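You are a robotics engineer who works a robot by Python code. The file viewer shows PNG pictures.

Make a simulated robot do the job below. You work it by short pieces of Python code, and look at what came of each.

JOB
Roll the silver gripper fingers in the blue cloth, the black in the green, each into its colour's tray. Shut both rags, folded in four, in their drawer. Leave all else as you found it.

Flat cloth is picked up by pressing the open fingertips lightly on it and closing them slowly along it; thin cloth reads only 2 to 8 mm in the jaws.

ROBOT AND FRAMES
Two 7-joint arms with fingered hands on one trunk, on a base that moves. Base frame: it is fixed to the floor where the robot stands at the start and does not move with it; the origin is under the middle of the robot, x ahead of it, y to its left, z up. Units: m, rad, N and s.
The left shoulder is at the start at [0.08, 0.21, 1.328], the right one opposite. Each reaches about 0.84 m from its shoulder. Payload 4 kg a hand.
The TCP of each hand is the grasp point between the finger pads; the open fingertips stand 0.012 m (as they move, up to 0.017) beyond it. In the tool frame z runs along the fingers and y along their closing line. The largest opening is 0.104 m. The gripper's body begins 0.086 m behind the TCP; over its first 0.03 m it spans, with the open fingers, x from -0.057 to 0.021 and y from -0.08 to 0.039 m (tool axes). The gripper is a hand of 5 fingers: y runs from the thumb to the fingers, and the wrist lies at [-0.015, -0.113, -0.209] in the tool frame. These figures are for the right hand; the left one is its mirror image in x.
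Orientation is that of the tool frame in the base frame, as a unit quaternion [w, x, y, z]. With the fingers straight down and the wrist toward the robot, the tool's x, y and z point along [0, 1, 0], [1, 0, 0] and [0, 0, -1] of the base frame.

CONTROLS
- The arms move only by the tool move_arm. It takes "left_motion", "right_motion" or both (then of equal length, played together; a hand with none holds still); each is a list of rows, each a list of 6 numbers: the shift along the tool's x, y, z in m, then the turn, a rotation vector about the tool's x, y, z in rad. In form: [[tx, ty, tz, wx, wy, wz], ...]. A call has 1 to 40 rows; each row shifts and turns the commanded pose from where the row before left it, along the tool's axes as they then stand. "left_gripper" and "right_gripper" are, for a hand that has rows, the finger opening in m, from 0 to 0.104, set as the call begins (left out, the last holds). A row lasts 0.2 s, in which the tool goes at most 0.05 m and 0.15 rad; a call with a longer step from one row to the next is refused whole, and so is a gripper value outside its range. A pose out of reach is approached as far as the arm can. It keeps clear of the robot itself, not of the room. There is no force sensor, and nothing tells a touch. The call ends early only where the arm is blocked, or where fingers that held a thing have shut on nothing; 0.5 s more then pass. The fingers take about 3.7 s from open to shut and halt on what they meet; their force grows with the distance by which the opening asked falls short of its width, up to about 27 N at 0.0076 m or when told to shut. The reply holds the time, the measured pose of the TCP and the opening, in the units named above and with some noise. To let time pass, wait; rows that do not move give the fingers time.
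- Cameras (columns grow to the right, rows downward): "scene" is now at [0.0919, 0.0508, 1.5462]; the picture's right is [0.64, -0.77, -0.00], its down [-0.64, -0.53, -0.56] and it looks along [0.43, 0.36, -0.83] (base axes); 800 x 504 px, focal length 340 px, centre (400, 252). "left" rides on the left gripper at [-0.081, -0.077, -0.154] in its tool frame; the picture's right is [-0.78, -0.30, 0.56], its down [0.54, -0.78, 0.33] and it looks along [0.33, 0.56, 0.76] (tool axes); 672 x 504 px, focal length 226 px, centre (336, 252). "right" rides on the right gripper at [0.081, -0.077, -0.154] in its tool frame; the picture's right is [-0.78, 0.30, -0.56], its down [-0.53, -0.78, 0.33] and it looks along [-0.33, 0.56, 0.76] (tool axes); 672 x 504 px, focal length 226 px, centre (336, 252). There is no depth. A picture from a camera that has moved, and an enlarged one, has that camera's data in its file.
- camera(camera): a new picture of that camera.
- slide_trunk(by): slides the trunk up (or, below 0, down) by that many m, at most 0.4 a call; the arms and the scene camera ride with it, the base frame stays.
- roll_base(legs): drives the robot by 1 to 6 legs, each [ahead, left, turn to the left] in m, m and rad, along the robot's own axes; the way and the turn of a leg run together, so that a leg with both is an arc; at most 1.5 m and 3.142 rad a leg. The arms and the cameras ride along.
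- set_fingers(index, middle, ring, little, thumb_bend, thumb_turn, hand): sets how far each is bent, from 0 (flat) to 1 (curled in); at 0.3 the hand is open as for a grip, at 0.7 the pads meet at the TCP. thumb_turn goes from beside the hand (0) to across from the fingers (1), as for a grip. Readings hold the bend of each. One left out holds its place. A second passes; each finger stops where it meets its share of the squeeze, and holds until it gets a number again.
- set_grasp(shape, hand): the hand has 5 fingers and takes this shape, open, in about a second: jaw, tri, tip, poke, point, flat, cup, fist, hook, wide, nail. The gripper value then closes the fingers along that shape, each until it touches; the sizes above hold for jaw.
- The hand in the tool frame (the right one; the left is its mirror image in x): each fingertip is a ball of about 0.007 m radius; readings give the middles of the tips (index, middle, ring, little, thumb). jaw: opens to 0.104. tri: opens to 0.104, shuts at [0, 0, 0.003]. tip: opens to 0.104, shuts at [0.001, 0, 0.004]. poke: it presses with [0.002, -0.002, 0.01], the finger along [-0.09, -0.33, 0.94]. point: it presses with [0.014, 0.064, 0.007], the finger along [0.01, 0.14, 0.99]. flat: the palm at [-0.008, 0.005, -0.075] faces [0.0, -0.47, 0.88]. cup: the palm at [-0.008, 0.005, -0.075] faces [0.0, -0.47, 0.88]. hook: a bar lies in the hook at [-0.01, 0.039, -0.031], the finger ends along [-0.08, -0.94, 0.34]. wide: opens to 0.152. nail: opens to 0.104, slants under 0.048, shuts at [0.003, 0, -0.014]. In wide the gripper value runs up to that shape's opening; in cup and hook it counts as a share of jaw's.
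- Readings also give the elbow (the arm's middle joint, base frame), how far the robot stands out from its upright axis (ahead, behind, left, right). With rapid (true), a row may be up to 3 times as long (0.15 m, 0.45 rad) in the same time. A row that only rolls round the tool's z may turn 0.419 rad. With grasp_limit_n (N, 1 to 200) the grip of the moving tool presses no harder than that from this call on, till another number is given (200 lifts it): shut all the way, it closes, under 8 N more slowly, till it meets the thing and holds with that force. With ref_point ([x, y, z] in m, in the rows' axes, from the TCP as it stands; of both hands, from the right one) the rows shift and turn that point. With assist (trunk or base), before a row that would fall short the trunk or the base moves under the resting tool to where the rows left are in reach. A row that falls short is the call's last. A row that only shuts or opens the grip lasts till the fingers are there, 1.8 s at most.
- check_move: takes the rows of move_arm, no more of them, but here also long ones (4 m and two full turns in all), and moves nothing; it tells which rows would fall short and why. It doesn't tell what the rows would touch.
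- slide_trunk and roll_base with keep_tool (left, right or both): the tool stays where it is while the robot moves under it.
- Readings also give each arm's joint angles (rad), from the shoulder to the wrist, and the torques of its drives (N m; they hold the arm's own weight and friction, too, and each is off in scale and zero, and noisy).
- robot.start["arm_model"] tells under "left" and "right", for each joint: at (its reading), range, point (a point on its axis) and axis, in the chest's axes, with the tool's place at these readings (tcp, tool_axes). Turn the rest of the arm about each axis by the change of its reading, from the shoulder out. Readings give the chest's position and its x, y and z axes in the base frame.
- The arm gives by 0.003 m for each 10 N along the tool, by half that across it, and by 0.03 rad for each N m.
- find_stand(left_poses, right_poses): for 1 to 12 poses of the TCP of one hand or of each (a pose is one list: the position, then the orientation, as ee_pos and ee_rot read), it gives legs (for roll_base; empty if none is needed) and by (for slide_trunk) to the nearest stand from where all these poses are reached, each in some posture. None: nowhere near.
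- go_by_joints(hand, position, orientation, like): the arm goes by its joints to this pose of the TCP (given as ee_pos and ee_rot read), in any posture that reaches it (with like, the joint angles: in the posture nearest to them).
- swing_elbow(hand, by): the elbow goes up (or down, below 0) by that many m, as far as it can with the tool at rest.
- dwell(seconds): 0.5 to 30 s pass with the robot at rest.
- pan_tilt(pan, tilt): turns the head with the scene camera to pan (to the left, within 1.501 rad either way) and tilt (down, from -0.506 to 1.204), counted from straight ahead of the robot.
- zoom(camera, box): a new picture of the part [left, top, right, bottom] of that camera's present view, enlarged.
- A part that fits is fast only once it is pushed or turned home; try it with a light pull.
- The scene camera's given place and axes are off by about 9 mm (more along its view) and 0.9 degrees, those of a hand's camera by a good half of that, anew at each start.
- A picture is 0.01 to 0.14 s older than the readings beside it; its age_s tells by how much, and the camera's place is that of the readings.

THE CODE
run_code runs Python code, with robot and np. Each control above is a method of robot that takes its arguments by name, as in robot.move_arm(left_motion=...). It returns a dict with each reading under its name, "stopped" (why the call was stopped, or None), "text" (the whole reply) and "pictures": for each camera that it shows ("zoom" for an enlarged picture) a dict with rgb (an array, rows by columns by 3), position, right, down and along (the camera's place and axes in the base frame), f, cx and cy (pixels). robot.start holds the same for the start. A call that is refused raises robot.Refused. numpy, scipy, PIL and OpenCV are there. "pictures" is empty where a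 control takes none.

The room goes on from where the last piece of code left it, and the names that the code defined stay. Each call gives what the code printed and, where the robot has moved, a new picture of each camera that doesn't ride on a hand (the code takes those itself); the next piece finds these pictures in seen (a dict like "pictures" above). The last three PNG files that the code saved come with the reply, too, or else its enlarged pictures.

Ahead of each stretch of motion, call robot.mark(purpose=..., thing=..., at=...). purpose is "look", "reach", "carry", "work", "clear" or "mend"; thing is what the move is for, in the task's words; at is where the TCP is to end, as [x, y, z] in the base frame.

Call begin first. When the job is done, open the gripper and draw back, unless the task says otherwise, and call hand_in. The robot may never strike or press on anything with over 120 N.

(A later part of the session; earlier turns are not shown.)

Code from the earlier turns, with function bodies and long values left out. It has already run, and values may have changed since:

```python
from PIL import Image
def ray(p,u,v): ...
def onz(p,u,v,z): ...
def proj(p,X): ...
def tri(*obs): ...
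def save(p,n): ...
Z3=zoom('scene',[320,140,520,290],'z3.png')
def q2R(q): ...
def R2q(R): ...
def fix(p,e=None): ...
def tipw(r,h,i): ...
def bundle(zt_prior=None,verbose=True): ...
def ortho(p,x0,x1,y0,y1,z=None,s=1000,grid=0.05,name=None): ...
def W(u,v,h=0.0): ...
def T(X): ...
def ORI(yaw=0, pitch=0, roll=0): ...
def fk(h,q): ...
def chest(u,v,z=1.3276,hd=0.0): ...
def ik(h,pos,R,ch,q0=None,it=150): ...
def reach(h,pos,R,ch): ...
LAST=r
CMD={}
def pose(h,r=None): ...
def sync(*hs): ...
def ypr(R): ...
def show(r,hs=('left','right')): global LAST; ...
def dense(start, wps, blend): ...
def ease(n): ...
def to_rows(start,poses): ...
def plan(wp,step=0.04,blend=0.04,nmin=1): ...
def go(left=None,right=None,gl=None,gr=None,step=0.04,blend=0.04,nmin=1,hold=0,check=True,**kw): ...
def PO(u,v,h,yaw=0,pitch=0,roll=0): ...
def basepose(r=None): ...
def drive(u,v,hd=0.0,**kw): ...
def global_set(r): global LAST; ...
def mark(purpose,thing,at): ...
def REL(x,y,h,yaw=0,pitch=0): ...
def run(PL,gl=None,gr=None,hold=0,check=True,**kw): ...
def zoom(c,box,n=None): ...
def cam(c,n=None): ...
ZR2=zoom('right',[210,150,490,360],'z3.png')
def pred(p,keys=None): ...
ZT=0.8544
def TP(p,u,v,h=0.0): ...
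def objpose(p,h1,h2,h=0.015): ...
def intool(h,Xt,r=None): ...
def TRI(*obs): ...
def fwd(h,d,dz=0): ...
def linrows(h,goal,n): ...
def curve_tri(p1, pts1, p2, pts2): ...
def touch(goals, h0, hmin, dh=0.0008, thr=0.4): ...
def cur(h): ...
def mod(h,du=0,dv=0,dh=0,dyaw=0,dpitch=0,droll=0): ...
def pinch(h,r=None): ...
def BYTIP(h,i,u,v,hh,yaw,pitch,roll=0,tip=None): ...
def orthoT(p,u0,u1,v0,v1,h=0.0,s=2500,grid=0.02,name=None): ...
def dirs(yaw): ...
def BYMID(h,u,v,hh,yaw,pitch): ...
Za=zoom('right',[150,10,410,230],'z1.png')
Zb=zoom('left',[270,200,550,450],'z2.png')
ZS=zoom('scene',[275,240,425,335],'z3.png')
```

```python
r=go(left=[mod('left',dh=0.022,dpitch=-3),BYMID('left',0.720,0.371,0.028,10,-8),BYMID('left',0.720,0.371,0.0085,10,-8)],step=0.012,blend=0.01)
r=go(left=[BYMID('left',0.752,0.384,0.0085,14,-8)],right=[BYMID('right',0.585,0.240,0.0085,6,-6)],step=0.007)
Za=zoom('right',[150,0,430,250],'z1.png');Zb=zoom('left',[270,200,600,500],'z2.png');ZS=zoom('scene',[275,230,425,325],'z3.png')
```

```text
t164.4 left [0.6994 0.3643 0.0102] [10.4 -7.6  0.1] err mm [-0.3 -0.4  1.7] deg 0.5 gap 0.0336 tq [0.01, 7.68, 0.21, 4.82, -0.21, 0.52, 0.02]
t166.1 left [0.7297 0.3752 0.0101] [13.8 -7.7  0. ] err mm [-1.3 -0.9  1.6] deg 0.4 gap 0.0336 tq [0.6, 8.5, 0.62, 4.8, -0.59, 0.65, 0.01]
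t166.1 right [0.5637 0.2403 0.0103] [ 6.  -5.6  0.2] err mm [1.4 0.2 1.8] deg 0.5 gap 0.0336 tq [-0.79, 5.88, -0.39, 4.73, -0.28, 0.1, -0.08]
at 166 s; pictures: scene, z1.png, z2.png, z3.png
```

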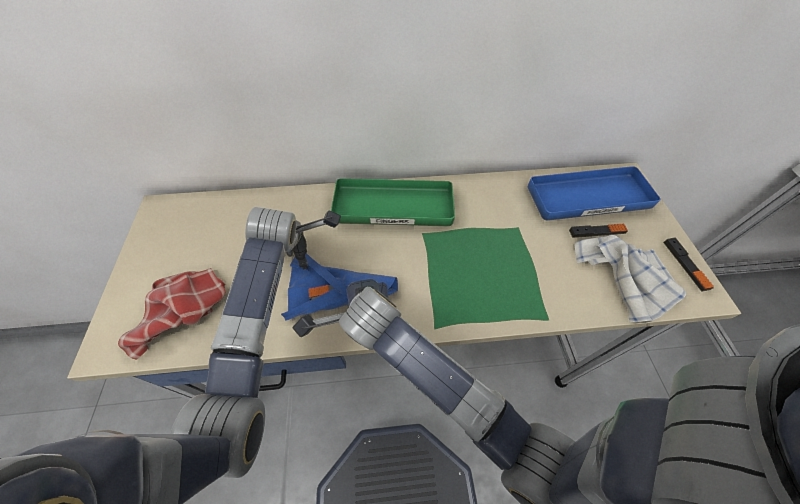

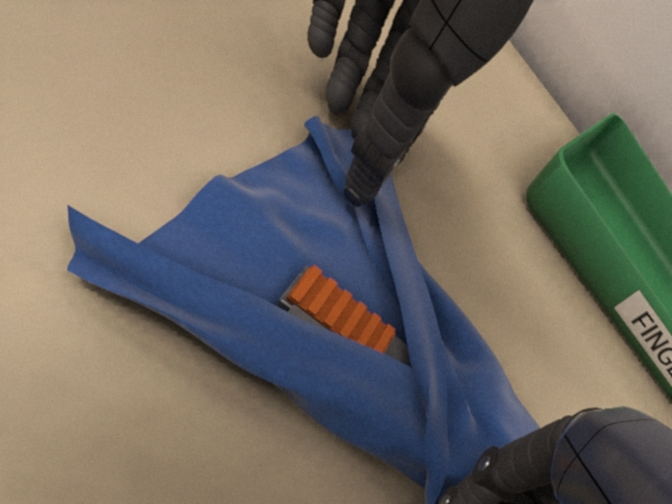

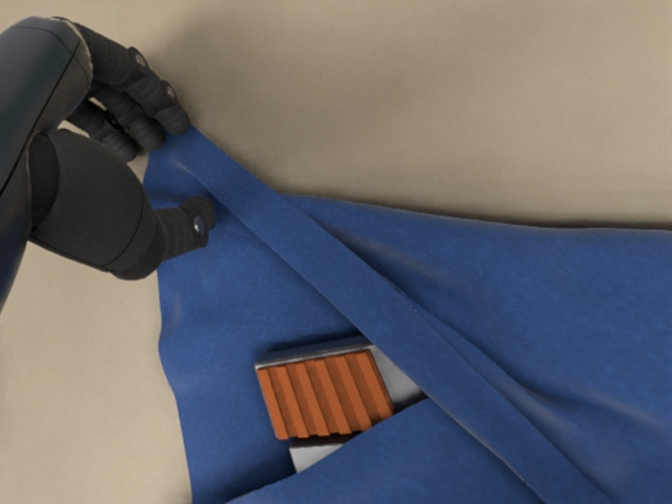

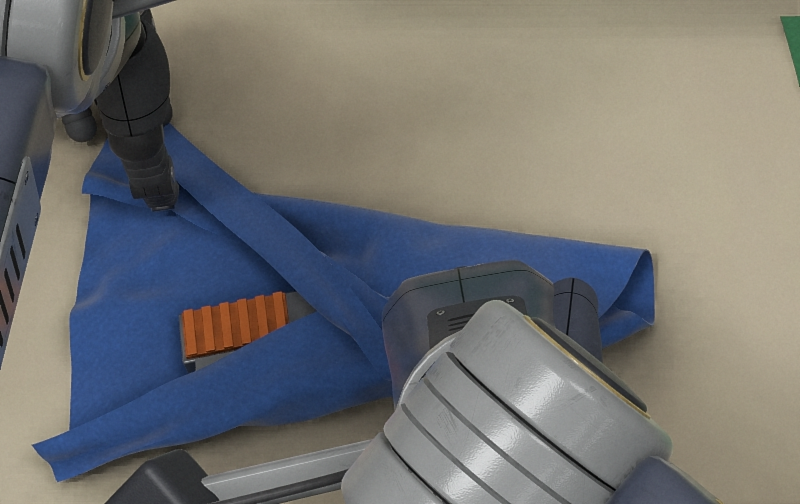

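```python
print('inner corner',TRI((ZS,33,446),(Za,68,205)),'inner fold',TRI((ZS,57,481),(Za,68,269)))
for o in curve_tri(ZS,[(70,430),(120,403),(170,380),(230,352),(290,325)],Za,[(68,205),(100,223),(140,243),(200,270),(270,303),(320,327),(370,350),(410,366)]): print(o)
print('obj',TP(Zb,257,366,.014),TP(Zb,280,440,.014),TP(Zb,290,448,.015))
print('S',TRI((ZS,83,191),(Za,306,122)))
```

```text
inner corner (array([0.5872, 0.4114, 0.0196]), [[0.5, -1.0], [-1.6, 0.3]]) inner fold (array([0.5785, 0.4059, 0.0034]), [[0.2, -0.9], [-1.1, 0.5]])
(array([0.5922, 0.3976, 0.0197]), np.float64(0.3))
(array([0.6044, 0.38  , 0.0147]), np.float64(0.2))
(array([0.6126, 0.3604, 0.015 ]), np.float64(0.0))
(array([0.6231, 0.3367, 0.0145]), np.float64(0.3))
(array([0.6313, 0.3118, 0.0181]), np.float64(0.1))
obj [0.6451 0.3571 0.014 ] [0.6224 0.3544 0.014 ] [0.6208 0.3509 0.015 ]
S (array([0.7088, 0.4034, 0.0116]), [[0.3, -0.1], [-0.3, -0.2]])
at 166 s; pictures: none, as the robot has not moved
```

```python
r=go(left=[PO(0.738,0.379,0.024,14,-1)],gl=0.028,step=0.008,nmin=3)
Za=zoom('right',[240,0,380,120],'z1.png');Zb=zoom('left',[300,220,460,380],'z2.png');ZS=zoom('scene',[280,235,350,285],'z3.png')
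```

```text
STOPPED stopped in row 4 (left hand): the held thing left the tool; the commanded pose is now the measured one
t167.2 left [0.7343 0.3776 0.0181] [13.9 -4.   0. ] err mm [-3.7 -1.4 -5.9] deg 3.0 gap 0.0276 tq [-0.38, 9.69, 0.28, 5.81, -0.25, 0.61, 0.0]
at 167 s; pictures: scene, z1.png, z2.png, z3.png
```

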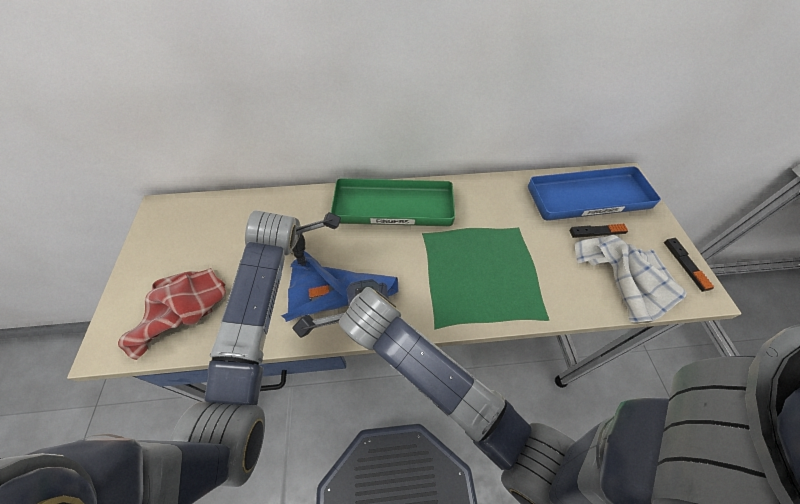

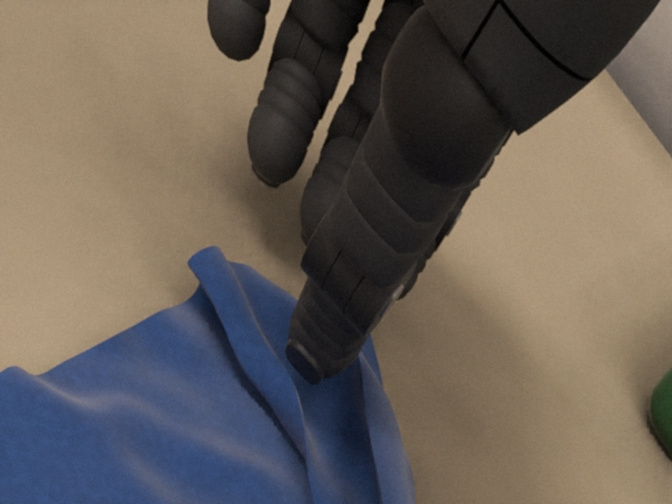

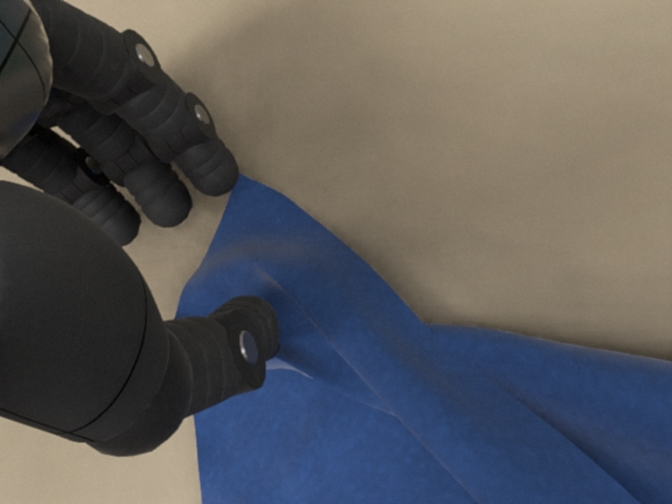

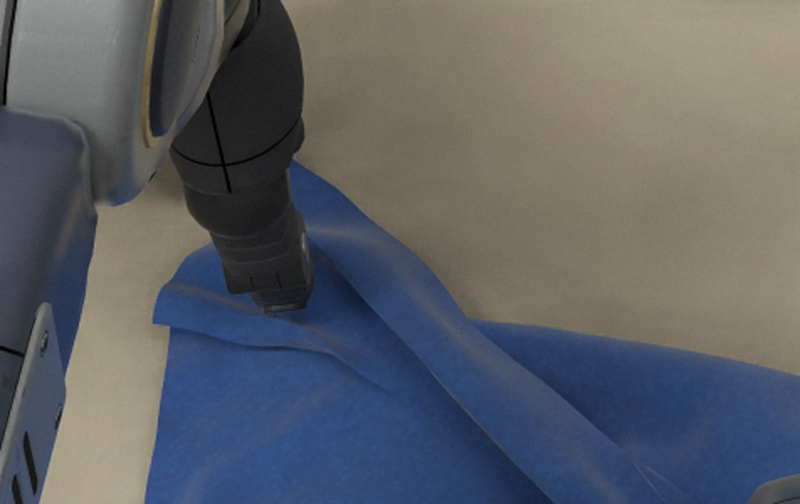

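```python
sync('left')
def run(PL,gl=None,gr=None,hold=0,check=True,**kw):
    a={h+'_motion':to_rows(CMD[h],PL[h])+[[0.]*6]*hold for h in PL}
    if check:
        c=robot.check_move(**a)
        if 'every row is in reach' not in c['text']:
            print('CHECK:',c['text'][:900]); raise RuntimeError('rows fall short')
    if gl is not None: a['left_gripper']=gl
    if gr is not None: a['right_gripper']=gr
    r=robot.move_arm(**a,**kw)
    for h in PL: CMD[h]=PL[h][-1]
    show(r,tuple(PL))
    if r['stopped']:
        sync(*PL); raise RuntimeError('stopped')
    return r
print('corner',TP(Zb,240,174,0))
for o in curve_tri(ZS,[(295,162),(340,187),(370,220),(420,258),(465,315)],Zb,[(240,174),(280,194),(330,230),(380,275),(425,323),(520,410)]): print(o)
print('side',TRI((ZS,153,322),(Za,189,263)),TP(Zb,205,255,0.002),TP(Zb,183,288,0.004))
print('band ridge',[o for o in curve_tri(ZS,[(320,250),(380,315),(440,385)],Zb,[(255,262),(300,305),(350,365),(400,415),(475,500)])])
print([T(tipw(LAST,'left',i)) for i in (0,1,4)])
```

```text
corner [0.7567 0.3776 0.    ]
(array([0.7554, 0.376 , 0.0004]), np.float64(0.5))
(array([0.7458, 0.3644, 0.0025]), np.float64(0.1))
(array([ 0.7378,  0.3577, -0.0006]), np.float64(0.0))
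(array([0.7217, 0.3441, 0.0059]), np.float64(0.6))
(array([0.7046, 0.3331, 0.0067]), np.float64(0.3))
side (array([0.7076, 0.4031, 0.0098]), [[2.0, -0.5], [-1.6, -1.5]]) [0.7356 0.3923 0.002 ] [0.7276 0.4    0.004 ]
band ridge [(array([0.7207, 0.3653, 0.0142]), np.float64(0.5)), (array([0.6993, 0.3499, 0.0181]), np.float64(0.4)), (array([0.6797, 0.3359, 0.0178]), np.float64(0.8))]
[array([0.7559, 0.3763, 0.0125]), array([0.7511, 0.3926, 0.013 ]), array([0.7128, 0.3721, 0.0166])]
at 167 s; pictures: none, as the robot has not moved
```

```python
r=go(left=[PO(0.732,0.3775,0.015,12,0),PO(0.732,0.3775,0.0035,12,0)],step=0.006,blend=0.003)
r=run({'left':linrows('left',fwd('left',-0.002,0.0),5)},gl=0.0,hold=3)
print(pinch('left'),r['left_fingertips'])
Zb=zoom('left',[280,220,440,380],'z1.png')
r=go(left=[PO(0.724,0.378,0.03,10,2),PO(0.70,0.378,0.062,5,8)],right=[BYMID('right',0.584,0.222,0.0088,12,-6)],step=0.012,blend=0.02)
print(pinch('left'))
Za=cam('right','z2.png');Zb=cam('left','z3.png')
```

```text
t169.0 left [0.7322 0.3772 0.0077] [12.1 -0.1 -0.3] err mm [ 0.2 -0.3  4.2] deg 0.4 gap 0.028 tq [-0.28, 6.67, -0.01, 3.64, -0.06, 0.5, -0.01]
t172.2 left [0.7316 0.3767 0.008 ] [12.1  0.2 -0.3] err mm [ 1.5 -0.4  4.5] deg 0.4 gap 0.0 tq [0.07, 4.91, 0.26, 2.89, -0.22, -0.08, -0.09]
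[0.0144 0.0137] [[-0.0059, 0.0023, 0.0041], [0.0106, -0.0005, 0.0032], [0.0263, 0.0005, 0.001], [0.043, 0.0022, -0.0131], [0.001, -0.0102, 0.002]]
t174.2 left [0.7003 0.3776 0.0621] [ 5.   7.9 -0.3] err mm [ 0.3 -0.4  0.1] deg 0.3 gap 0.0 tq [-0.28, 7.11, -0.04, 5.71, -0.17, 0.85, 0.05]
t174.2 right [0.5619 0.2203 0.0103] [11.8 -5.4 -0.1] err mm [0.9 0.4 1.5] deg 0.6 gap 0.0339 tq [0.01, 5.96, 0.05, 6.36, -0.34, 0.74, -0.08]
[0.0144 0.0137]
at 174 s; pictures: scene, z1.png, z2.png, z3.png
```

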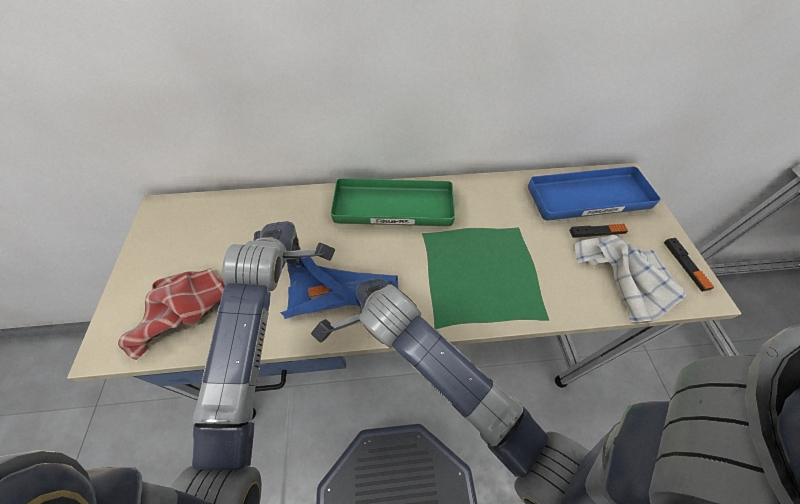

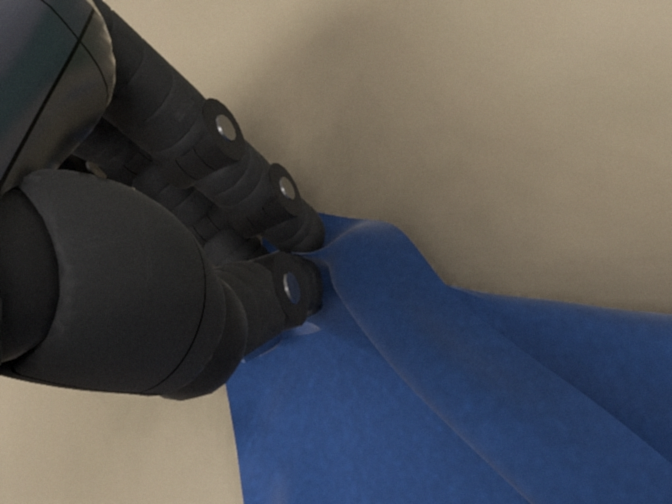

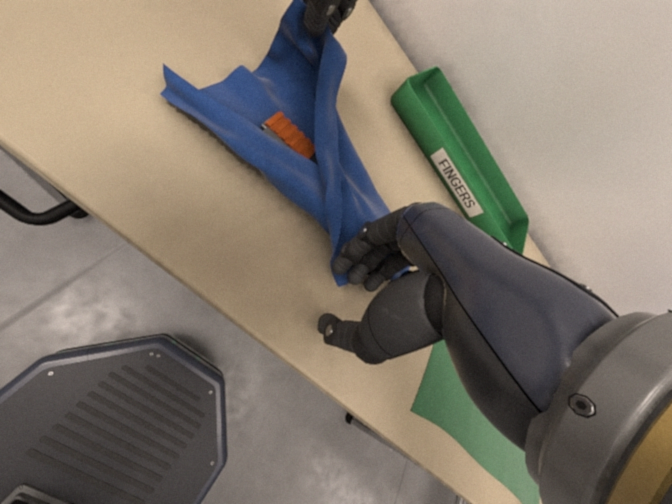

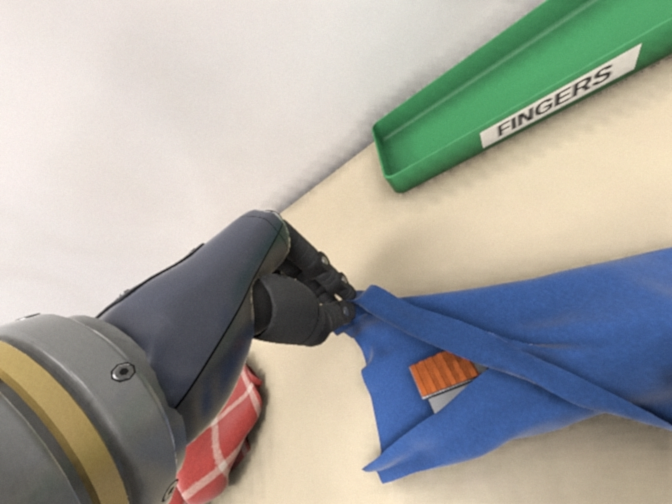

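```python
r=go(left=[PO(0.665,0.378,0.076,0,15),PO(0.63,0.380,0.072,-6,24)],right=[BYMID('right',0.585,0.183,0.0085,30,-6)],step=0.012,blend=0.03)
print(pinch('left'))
Za=cam('right','z1.png');Zb=cam('left','z2.png');ZS=zoom('scene',[275,230,425,325],'z3.png')
```

```text
t176.8 left [0.6297 0.3802 0.0724] [-5.9 23.9 -0.1] err mm [-0.3  0.2  0.4] deg 0.2 gap 0.0 tq [0.33, 2.68, 0.01, 6.53, 0.02, 1.08, 0.05]
t176.8 right [0.5651 0.1742 0.01  ] [29.7 -5.8  0. ] err mm [1.4 0.4 1.5] deg 0.3 gap 0.0339 tq [-0.17, 4.55, 0.12, 5.69, -0.19, 0.44, -0.05]
[0.0144 0.0146]
at 177 s; pictures: scene, z1.png, z2.png, z3.png
```

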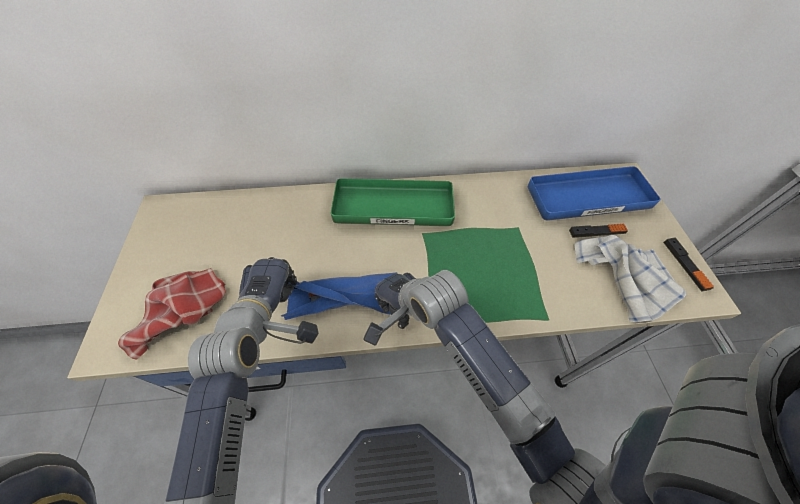

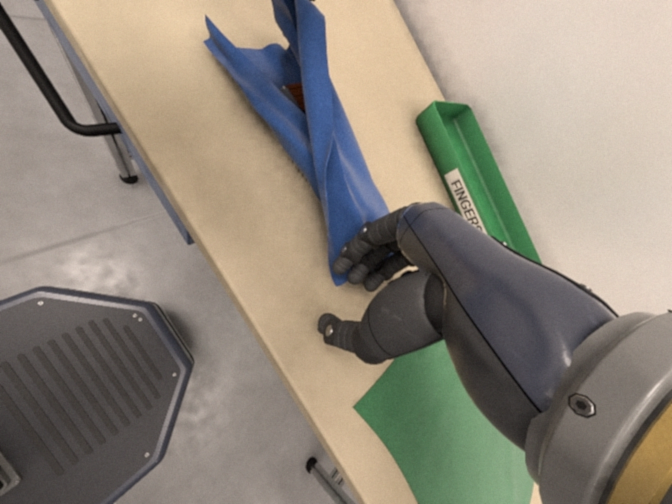

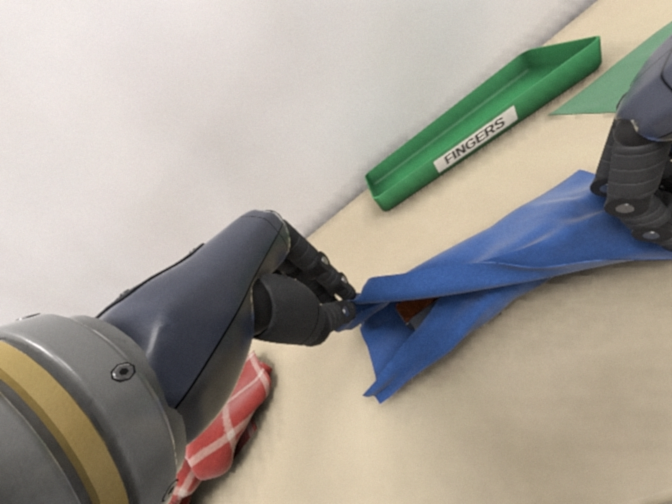

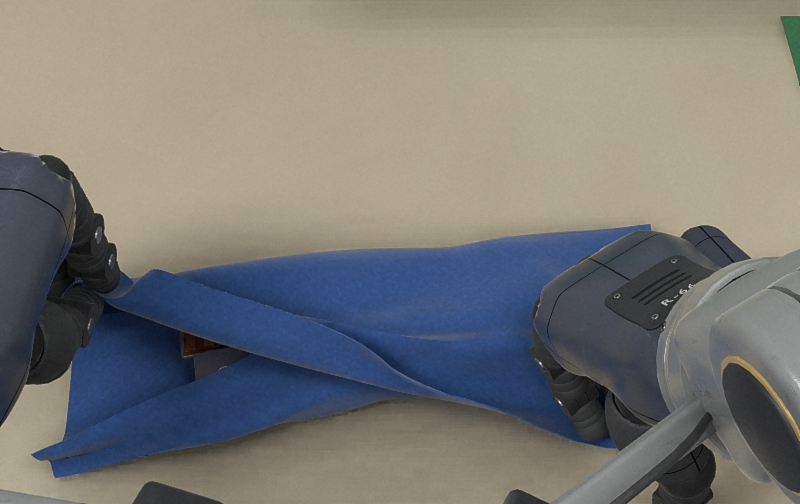

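```python
r=go(left=[PO(0.595,0.382,0.056,-10,33),PO(0.565,0.383,0.026,-12,40)],right=[BYMID('right',0.586,0.170,0.0085,38,-6)],step=0.012,blend=0.03)
print(pinch('left'))
Za=zoom('right',[130,0,430,320],'z1.png');Zb=zoom('left',[320,140,672,420],'z2.png');ZS=zoom('scene',[275,240,425,335],'z3.png')
```

```text
t179.3 left [0.5649 0.3826 0.026 ] [-11.9  40.    0.1] err mm [-0.1 -0.4 -0. ] deg 0.2 gap 0.0 tq [0.51, -1.93, 1.41, 5.79, -0.14, 1.1, -0.07]
t179.3 right [0.5675 0.1582 0.0107] [37.8 -5.7  0.1] err mm [1.3 0.2 2.2] deg 0.3 gap 0.0325 tq [-0.04, 4.0, 0.27, 5.59, -0.15, 0.48, -0.09]
[0.0136 0.0146]
at 179 s; pictures: scene, z1.png, z2.png, z3.png
```

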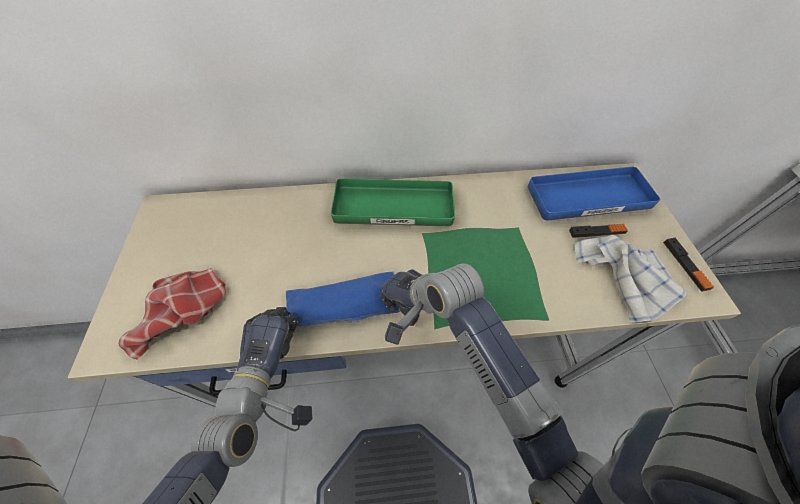

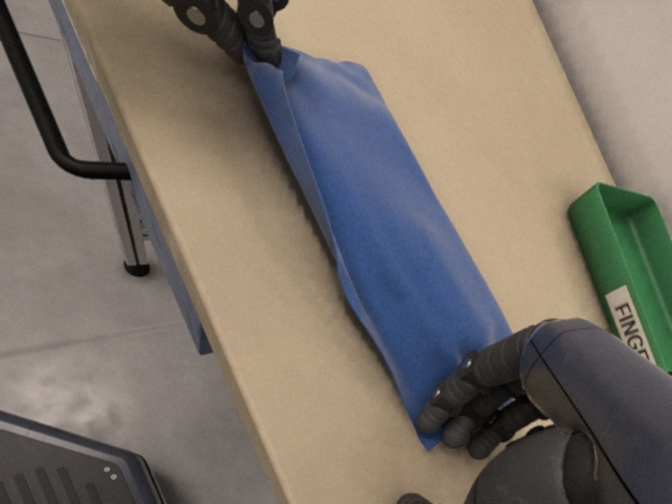

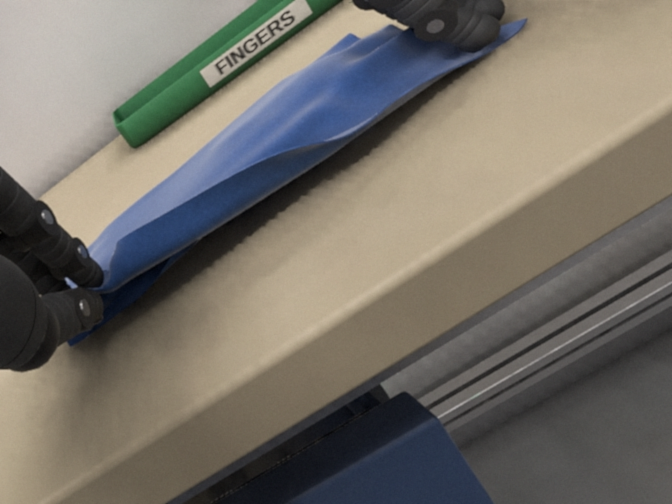

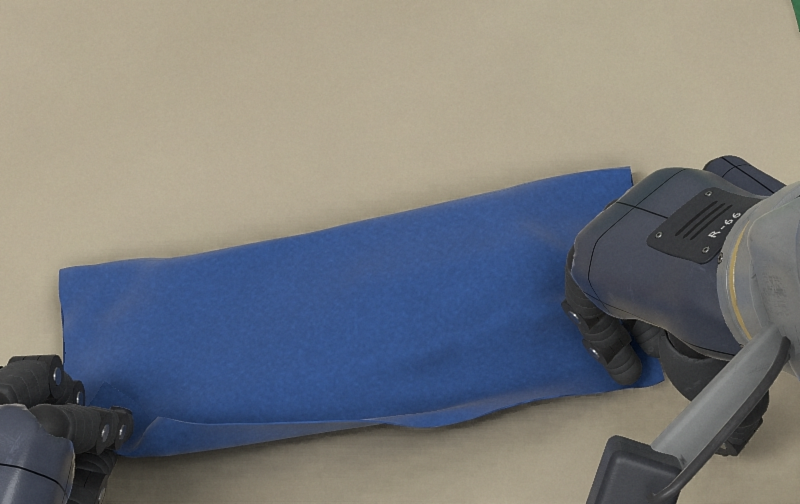

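```python
r=go(left=[PO(0.562,0.383,0.027,-12,40)],gl=0.022,nmin=4)
r=go(left=[PO(0.545,0.375,0.027,-12,15),PO(0.535,0.37,0.020,-12,0),PO(0.515,0.37,0.018,-12,0)],step=0.03,blend=0.02)
Za=zoom('right',[130,0,430,320],'z1.png');Zb=cam('left','z2.png');ZS=zoom('scene',[275,250,425,345],'z3.png')
```

```text
t181.2 left [0.5619 0.3831 0.0271] [-11.9  40.    0.1] err mm [-0.1  0.1  0.1] deg 0.2 gap 0.022 tq [-0.14, -1.79, 1.19, 5.71, -0.19, 1.2, 0.0]
t183.8 left [0.5153 0.3701 0.0183] [-11.9   0.3   0.2] err mm [0.3 0.1 0.3] deg 0.4 gap 0.022 tq [-0.2, 0.49, -0.14, 5.77, 0.22, 0.77, 0.0]
at 184 s; pictures: scene, z1.png, z2.png, z3.png
```

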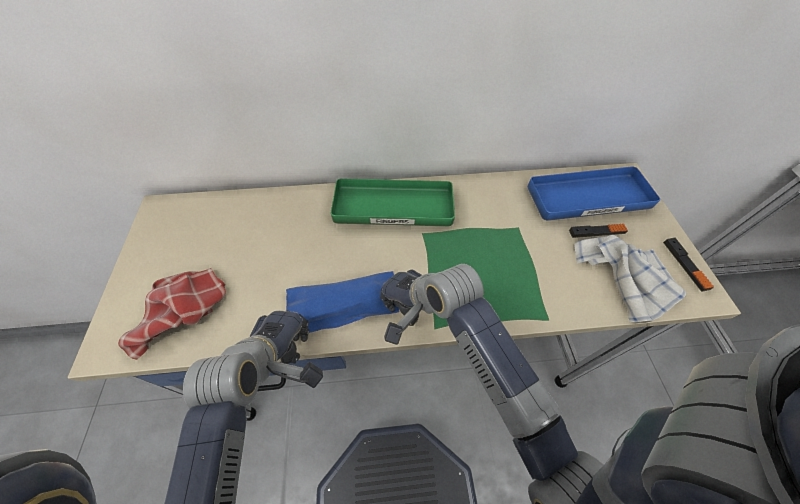

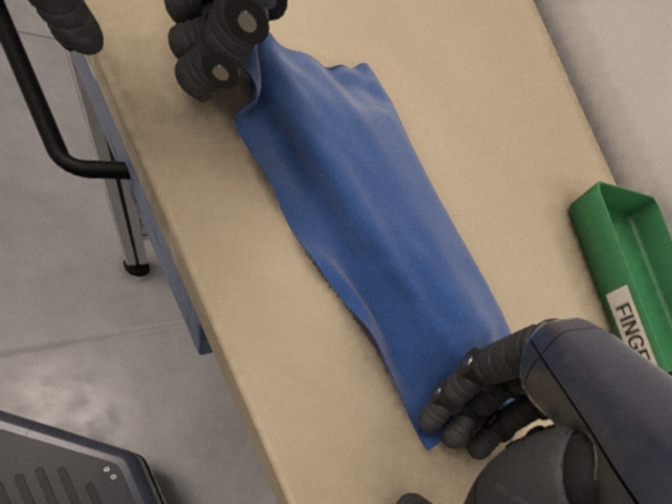

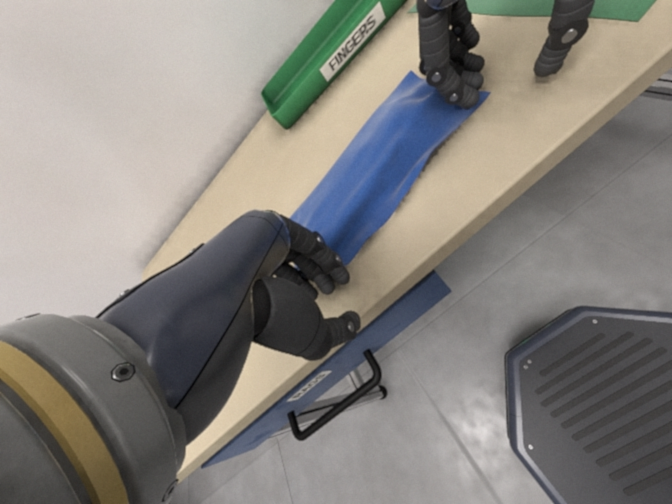

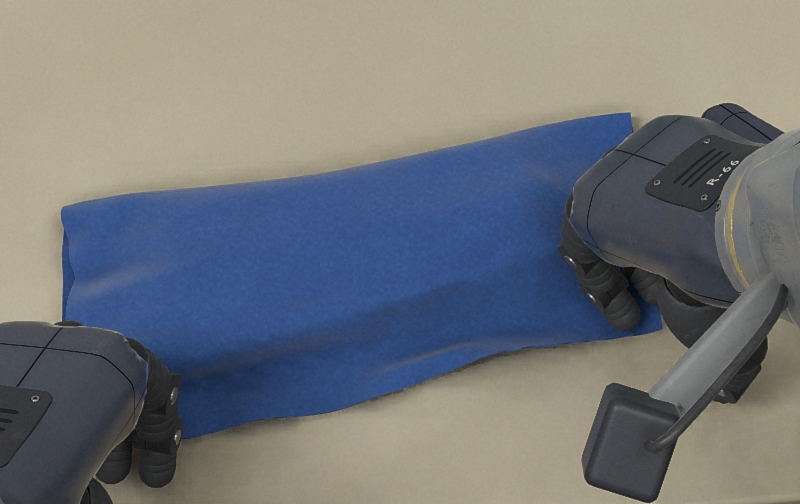

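```python
def camtool(p,h,r):
    q=fix(p); pp,R=pose(h,r); return R.T@(q['position']-pp),R,q
# right hand joints from ZR2 (opening 0.0437), in the tool frame
pp=np.array([0.5785,-0.3,1.0041]); Rr=q2R([-0.001,0.707,0.707,0.0]); q=fix(ZR2)
def onx(u,v,x):
    o,d=ray(q,u,v); o=Rr.T@(o-pp); d=Rr.T@d; return o+d*(x-o[0])/d[0]
print('DIP',onx(325,224,0.0135),'PIP',onx(372,181,0.0155),'thumb IP',onx(283,448,0.009),'thumb MCP',onx(400,420,0.0))
Zt=zoom('scene',[515,155,675,235],'z1.png')
print('rim',TRI((Zt,66,110),(Z3,95,142)),TRI((Zt,600,60),(Z3,388,41)),TRI((Zt,722,228),(Z3,455,108)),TRI((Zt,140,285),(Z3,152,221)))
```

```text
DIP [ 0.0135  0.0379 -0.0103] PIP [ 0.0155  0.0426 -0.0361] thumb IP [ 0.009  -0.0406 -0.0218] thumb MCP [ 0.     -0.0317 -0.0538]
rim (array([ 0.9674, -0.2404,  0.0053]), [[-8.9, 24.8], [-0.7, -15.4]]) (array([ 0.9789, -0.5637,  0.0075]), [[-10.6, 22.0], [0.1, -12.9]]) (array([ 0.843 , -0.5618,  0.0134]), [[-9.9, 18.3], [0.5, -10.9]]) (array([ 0.8518, -0.2511, -0.0095]), [[-7.7, 18.3], [0.2, -11.6]])
at 184 s; pictures: z1.png
```

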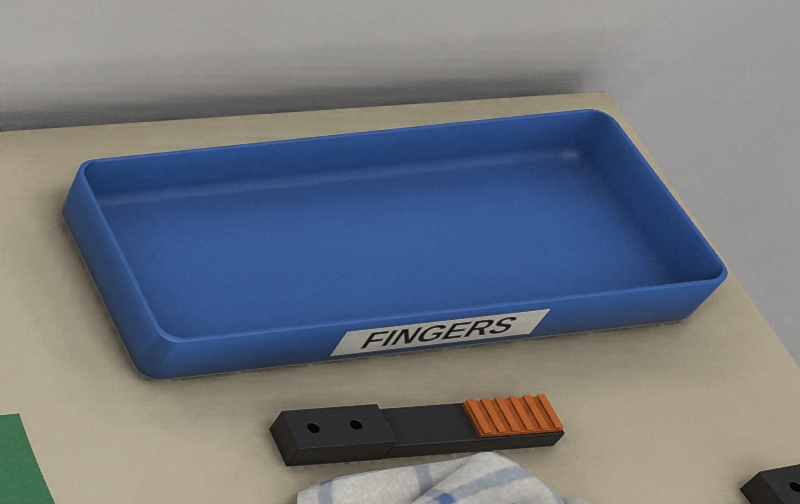

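```python
rim=[((82,164),(97,143)),((600,110),(385,42)),((725,275),(454,110)),((168,338),(153,220))]
for a,b in rim: print(TRI((Zt,*a),(Z3,*b)))
for hh in (0.035,):
    print('far',TP(Zt,150,155,hh),TP(Zt,540,114,hh),'near',TP(Zt,230,335,hh),TP(Zt,680,285,hh),'left',TP(Zt,120,250,hh),'right',TP(Zt,668,190,hh))
print('foot',TP(Zt,200,376),TP(Zt,640,327))
print('B1',TRI((Zt,313,428),(Z3,249,248),(ZR2,166,53)),TRI((Zt,356,425),(Z3,273,241),(ZR2,197,72)),TP(Zt,288,466),TP(Zt,563,446))
```

```text
(array([ 0.915 , -0.2283,  0.0313]), [[-2.0, 4.0], [0.1, -2.6]])
(array([ 0.9336, -0.534 ,  0.0288]), [[-0.9, 1.3], [0.1, -0.8]])
(array([ 0.8072, -0.5366,  0.0321]), [[-0.5, 0.6], [0.1, -0.4]])
(array([ 0.7924, -0.2336,  0.0341]), [[0.2, -0.6], [-0.1, 0.4]])
far [ 0.9176 -0.2669  0.035 ] [ 0.9285 -0.4932  0.035 ] near [ 0.7903 -0.2645  0.035 ] [ 0.8009 -0.5071  0.035 ] left [ 0.8514 -0.2281  0.035 ] right [ 0.866  -0.5349  0.035 ]
foot [ 0.7924 -0.2637  0.    ] [ 0.8025 -0.5085  0.    ]
B1 (array([ 0.7429, -0.2977,  0.0158]), [[0.4, 0.4], [-0.5, 0.7], [1.0, -0.5]]) (array([ 0.7437, -0.3206,  0.0144]), [[-0.1, 0.3], [-0.3, -0.3], [0.0, 0.3]]) [ 0.7323 -0.2875  0.    ] [ 0.7311 -0.4309  0.    ]
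at 184 s; pictures: none, as the robot has not moved
```

```python
mark('reach','blue roll',W(0.63,0.284,0.01))
r=go(left=[PO(0.505,0.385,0.05,-14,2),PO(0.53,0.50,0.10,-25,5)],right=[mod('right',dh=0.035,dpitch=3),PO(0.60,0.23,0.075,18,0),PO(0.628,0.28,0.065,9,0.7)],gr=0.07,gl=0.035,step=0.035,blend=0.03)
Za=zoom('right',[130,100,450,420],'z1.png');Zb=zoom('left',[380,40,672,300],'z2.png')
im=orthoT(ZS,0.53,0.71,0.14,0.43,h=0.016,s=3000).astype(float); 
Image.fromarray(np.clip((im-[15,35,85])*[4,3,2.5],0,255).astype(np.uint8)).save('o1.png')
```

```text
t186.5 left [0.5293 0.5005 0.0999] [-25.    5.2  -0.2] err mm [-0.7  0.5 -0.1] deg 0.3 gap 0.0343 tq [-0.12, 2.64, 0.18, 5.12, 0.8, 0.49, 0.04]
t186.5 right [0.6295 0.281  0.0665] [9. 1. 0.] err mm [1.5 1.  1.5] deg 0.3 gap 0.0696 tq [-0.44, 9.07, -0.45, 5.95, -0.49, 0.8, -0.04]
at 187 s; pictures: scene, z1.png, z2.png, o1.png
```

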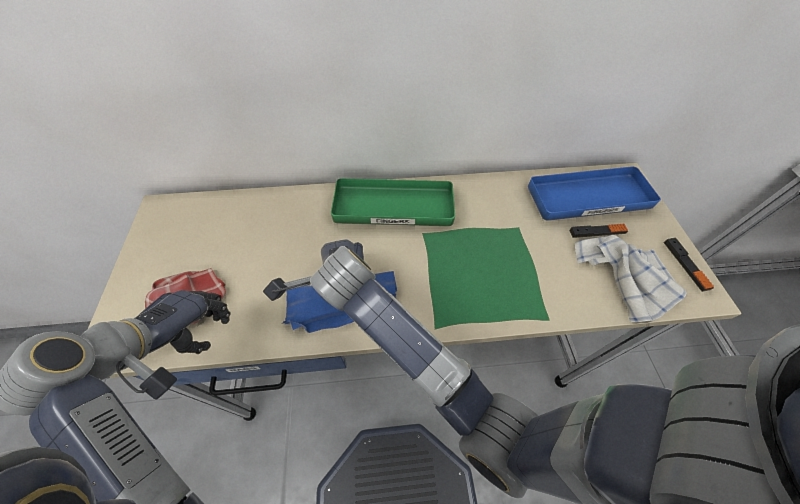

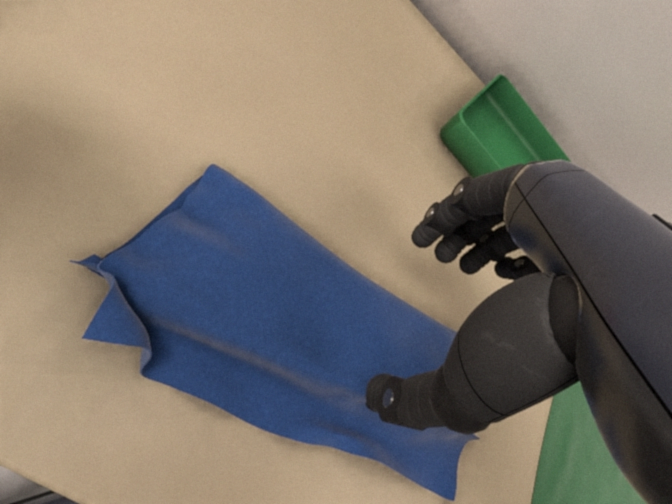

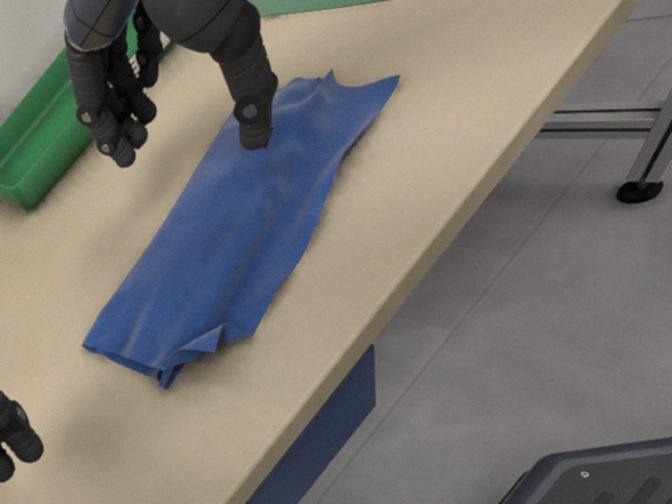

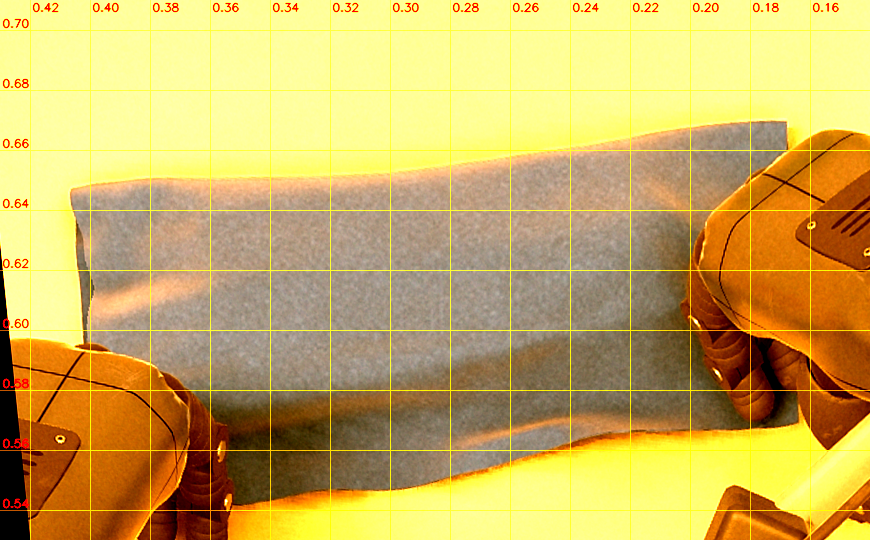

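```python
mark('work','blue cloth',W(0.565,0.275,0.02))
r=go(right=[BYTIP('right',4,0.561,0.277,0.03,9,22),BYTIP('right',4,0.560,0.277,0.0045,9,22)],step=0.025,blend=0.015)
r=go(right=[BYTIP('right',4,0.528,0.272,0.0045,9,22)],step=0.008)
Za=zoom('right',[130,100,450,420],'z1.png');Zb=zoom('left',[380,40,672,300],'z2.png')
```

```text
t188.6 right [0.6001 0.284  0.0242] [ 9.  22.5 -0.1] err mm [1.7 0.5 1.1] deg 0.5 gap 0.0696 tq [-0.47, 6.78, -0.18, 6.05, -0.77, 0.35, -0.12]
t190.0 right [0.5683 0.2784 0.0245] [ 9.  22.5 -0.1] err mm [ 1.9 -0.1  1.4] deg 0.5 gap 0.0693 tq [-0.58, 5.76, -0.13, 6.47, -0.98, 0.33, -0.07]
at 190 s; pictures: scene, z1.png, z2.png
```

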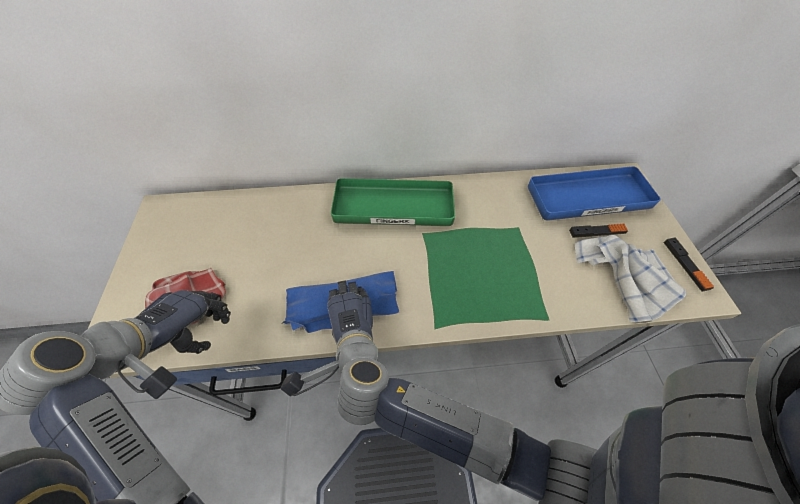

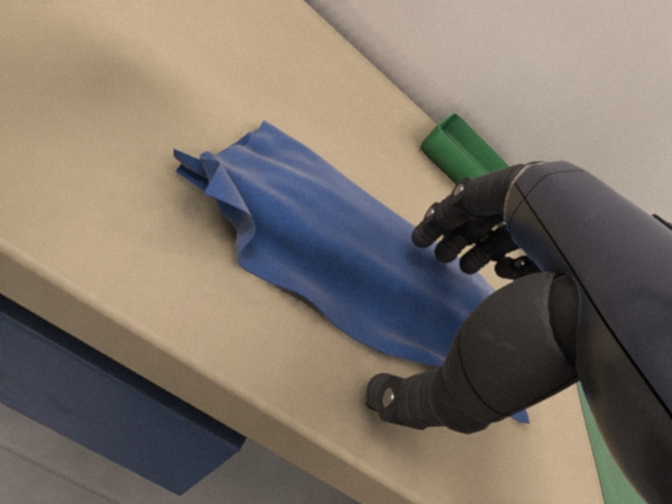

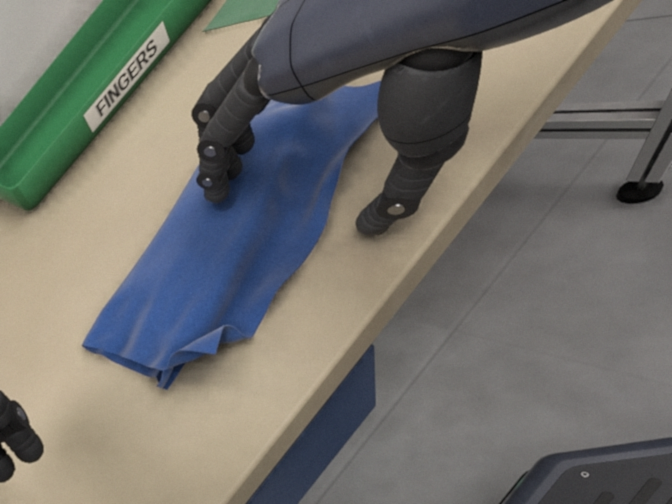

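```python
sync('right')
print(TP(Za,385,352),TP(Zb,322,235))
mark('mend','blue cloth',W(0.565,0.275,0.02))
r=go(right=[BYTIP('right',4,0.54,0.274,0.018,9,22),BYTIP('right',4,0.558,0.277,0.018,9,22),BYTIP('right',4,0.558,0.277,0.009,9,22)],step=0.015,blend=0.008)
g=BYTIP('right',4,0.558,0.277,0.003,9,22); h0=g[0][2]-ZT
r=touch({'right':g},h0,h0-0.004,dh=0.001,thr=0.7)
r=go(right=[mod('right',du=-0.03,dv=-0.004)],step=0.008)
Za=zoom('right',[130,100,450,420],'z1.png');Zb=zoom('left',[380,40,672,300],'z2.png')
```

```text
[0.5546 0.2732 0.    ] [0.5522 0.2804 0.    ]
t191.3 right [0.5965 0.2837 0.0272] [ 9.1 21.8 -0. ] err mm [ 0.   0.2 -0.4] deg 0.2 gap 0.0693 tq [0.09, 6.22, 0.11, 6.2, -0.97, 0.55, -0.04]
t192.1 right [0.5958 0.2844 0.0231] [ 9.1 21.7 -0. ] err mm [-0.6  0.9  1.5] deg 0.4 gap 0.0689 tq [-0.11, 5.52, 0.05, 4.99, -0.42, 0.13, -0.15]
t193.8 right [0.5669 0.2805 0.023 ] [ 9.  21.7  0.1] err mm [0.5 1.  1.4] deg 0.3 gap 0.0693 tq [-0.85, 3.89, -0.46, 4.56, -0.39, 0.16, -0.07]
at 194 s; pictures: scene, z1.png, z2.png
```

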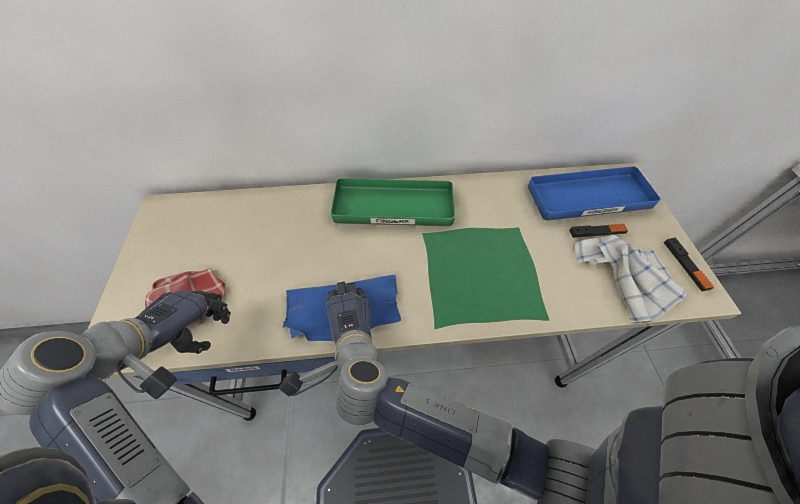

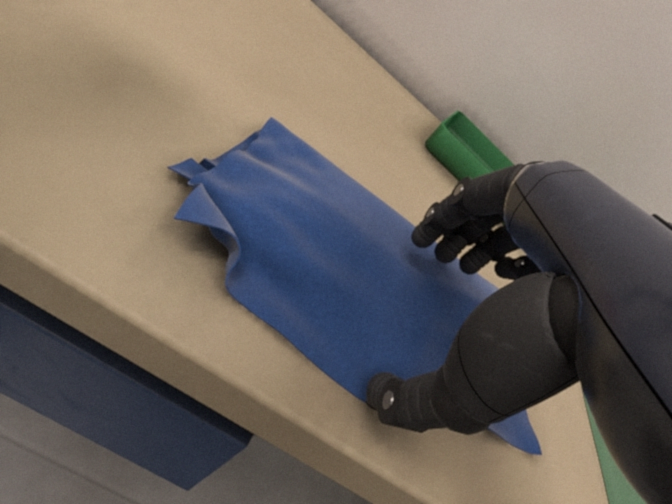

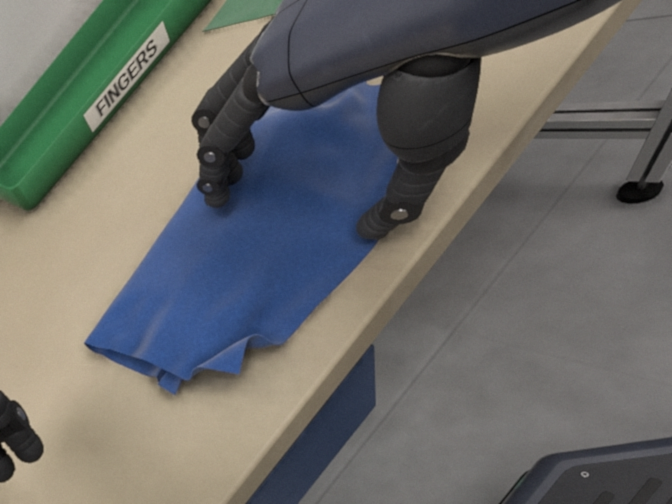

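```python
print('far',[TP(Za,u,v,.013) for u,v in ((300,140),(350,178),(405,218))],[TP(Zb,u,v,.013) for u,v in ((120,292),(160,230),(190,187))])
mark('reach','blue roll',W(0.618,0.284,0.01))
r=go(right=[mod('right',dh=0.018,du=0.004,dpitch=-4),PO(0.617,0.284,0.042,7,1),PO(0.617,0.284,0.022,7,0.7)],step=0.02,blend=0.012)
Za=zoom('right',[190,160,450,420],'z1.png');Zb=zoom('left',[420,60,640,280],'z2.png')
```

```text
far [array([0.6418, 0.3847, 0.013 ]), array([0.6452, 0.3456, 0.013 ]), array([0.6513, 0.2984, 0.013 ])] [array([0.6472, 0.3629, 0.013 ]), array([0.653 , 0.3069, 0.013 ]), array([0.6551, 0.2673, 0.013 ])]
t196.0 right [0.6167 0.2843 0.0213] [7.2 0.6 0.3] err mm [-0.3  0.3 -0.7] deg 0.4 gap 0.0689 tq [-0.04, 8.61, -0.54, 6.14, -0.64, 0.74, -0.01]
at 196 s; pictures: scene, z1.png, z2.png
```

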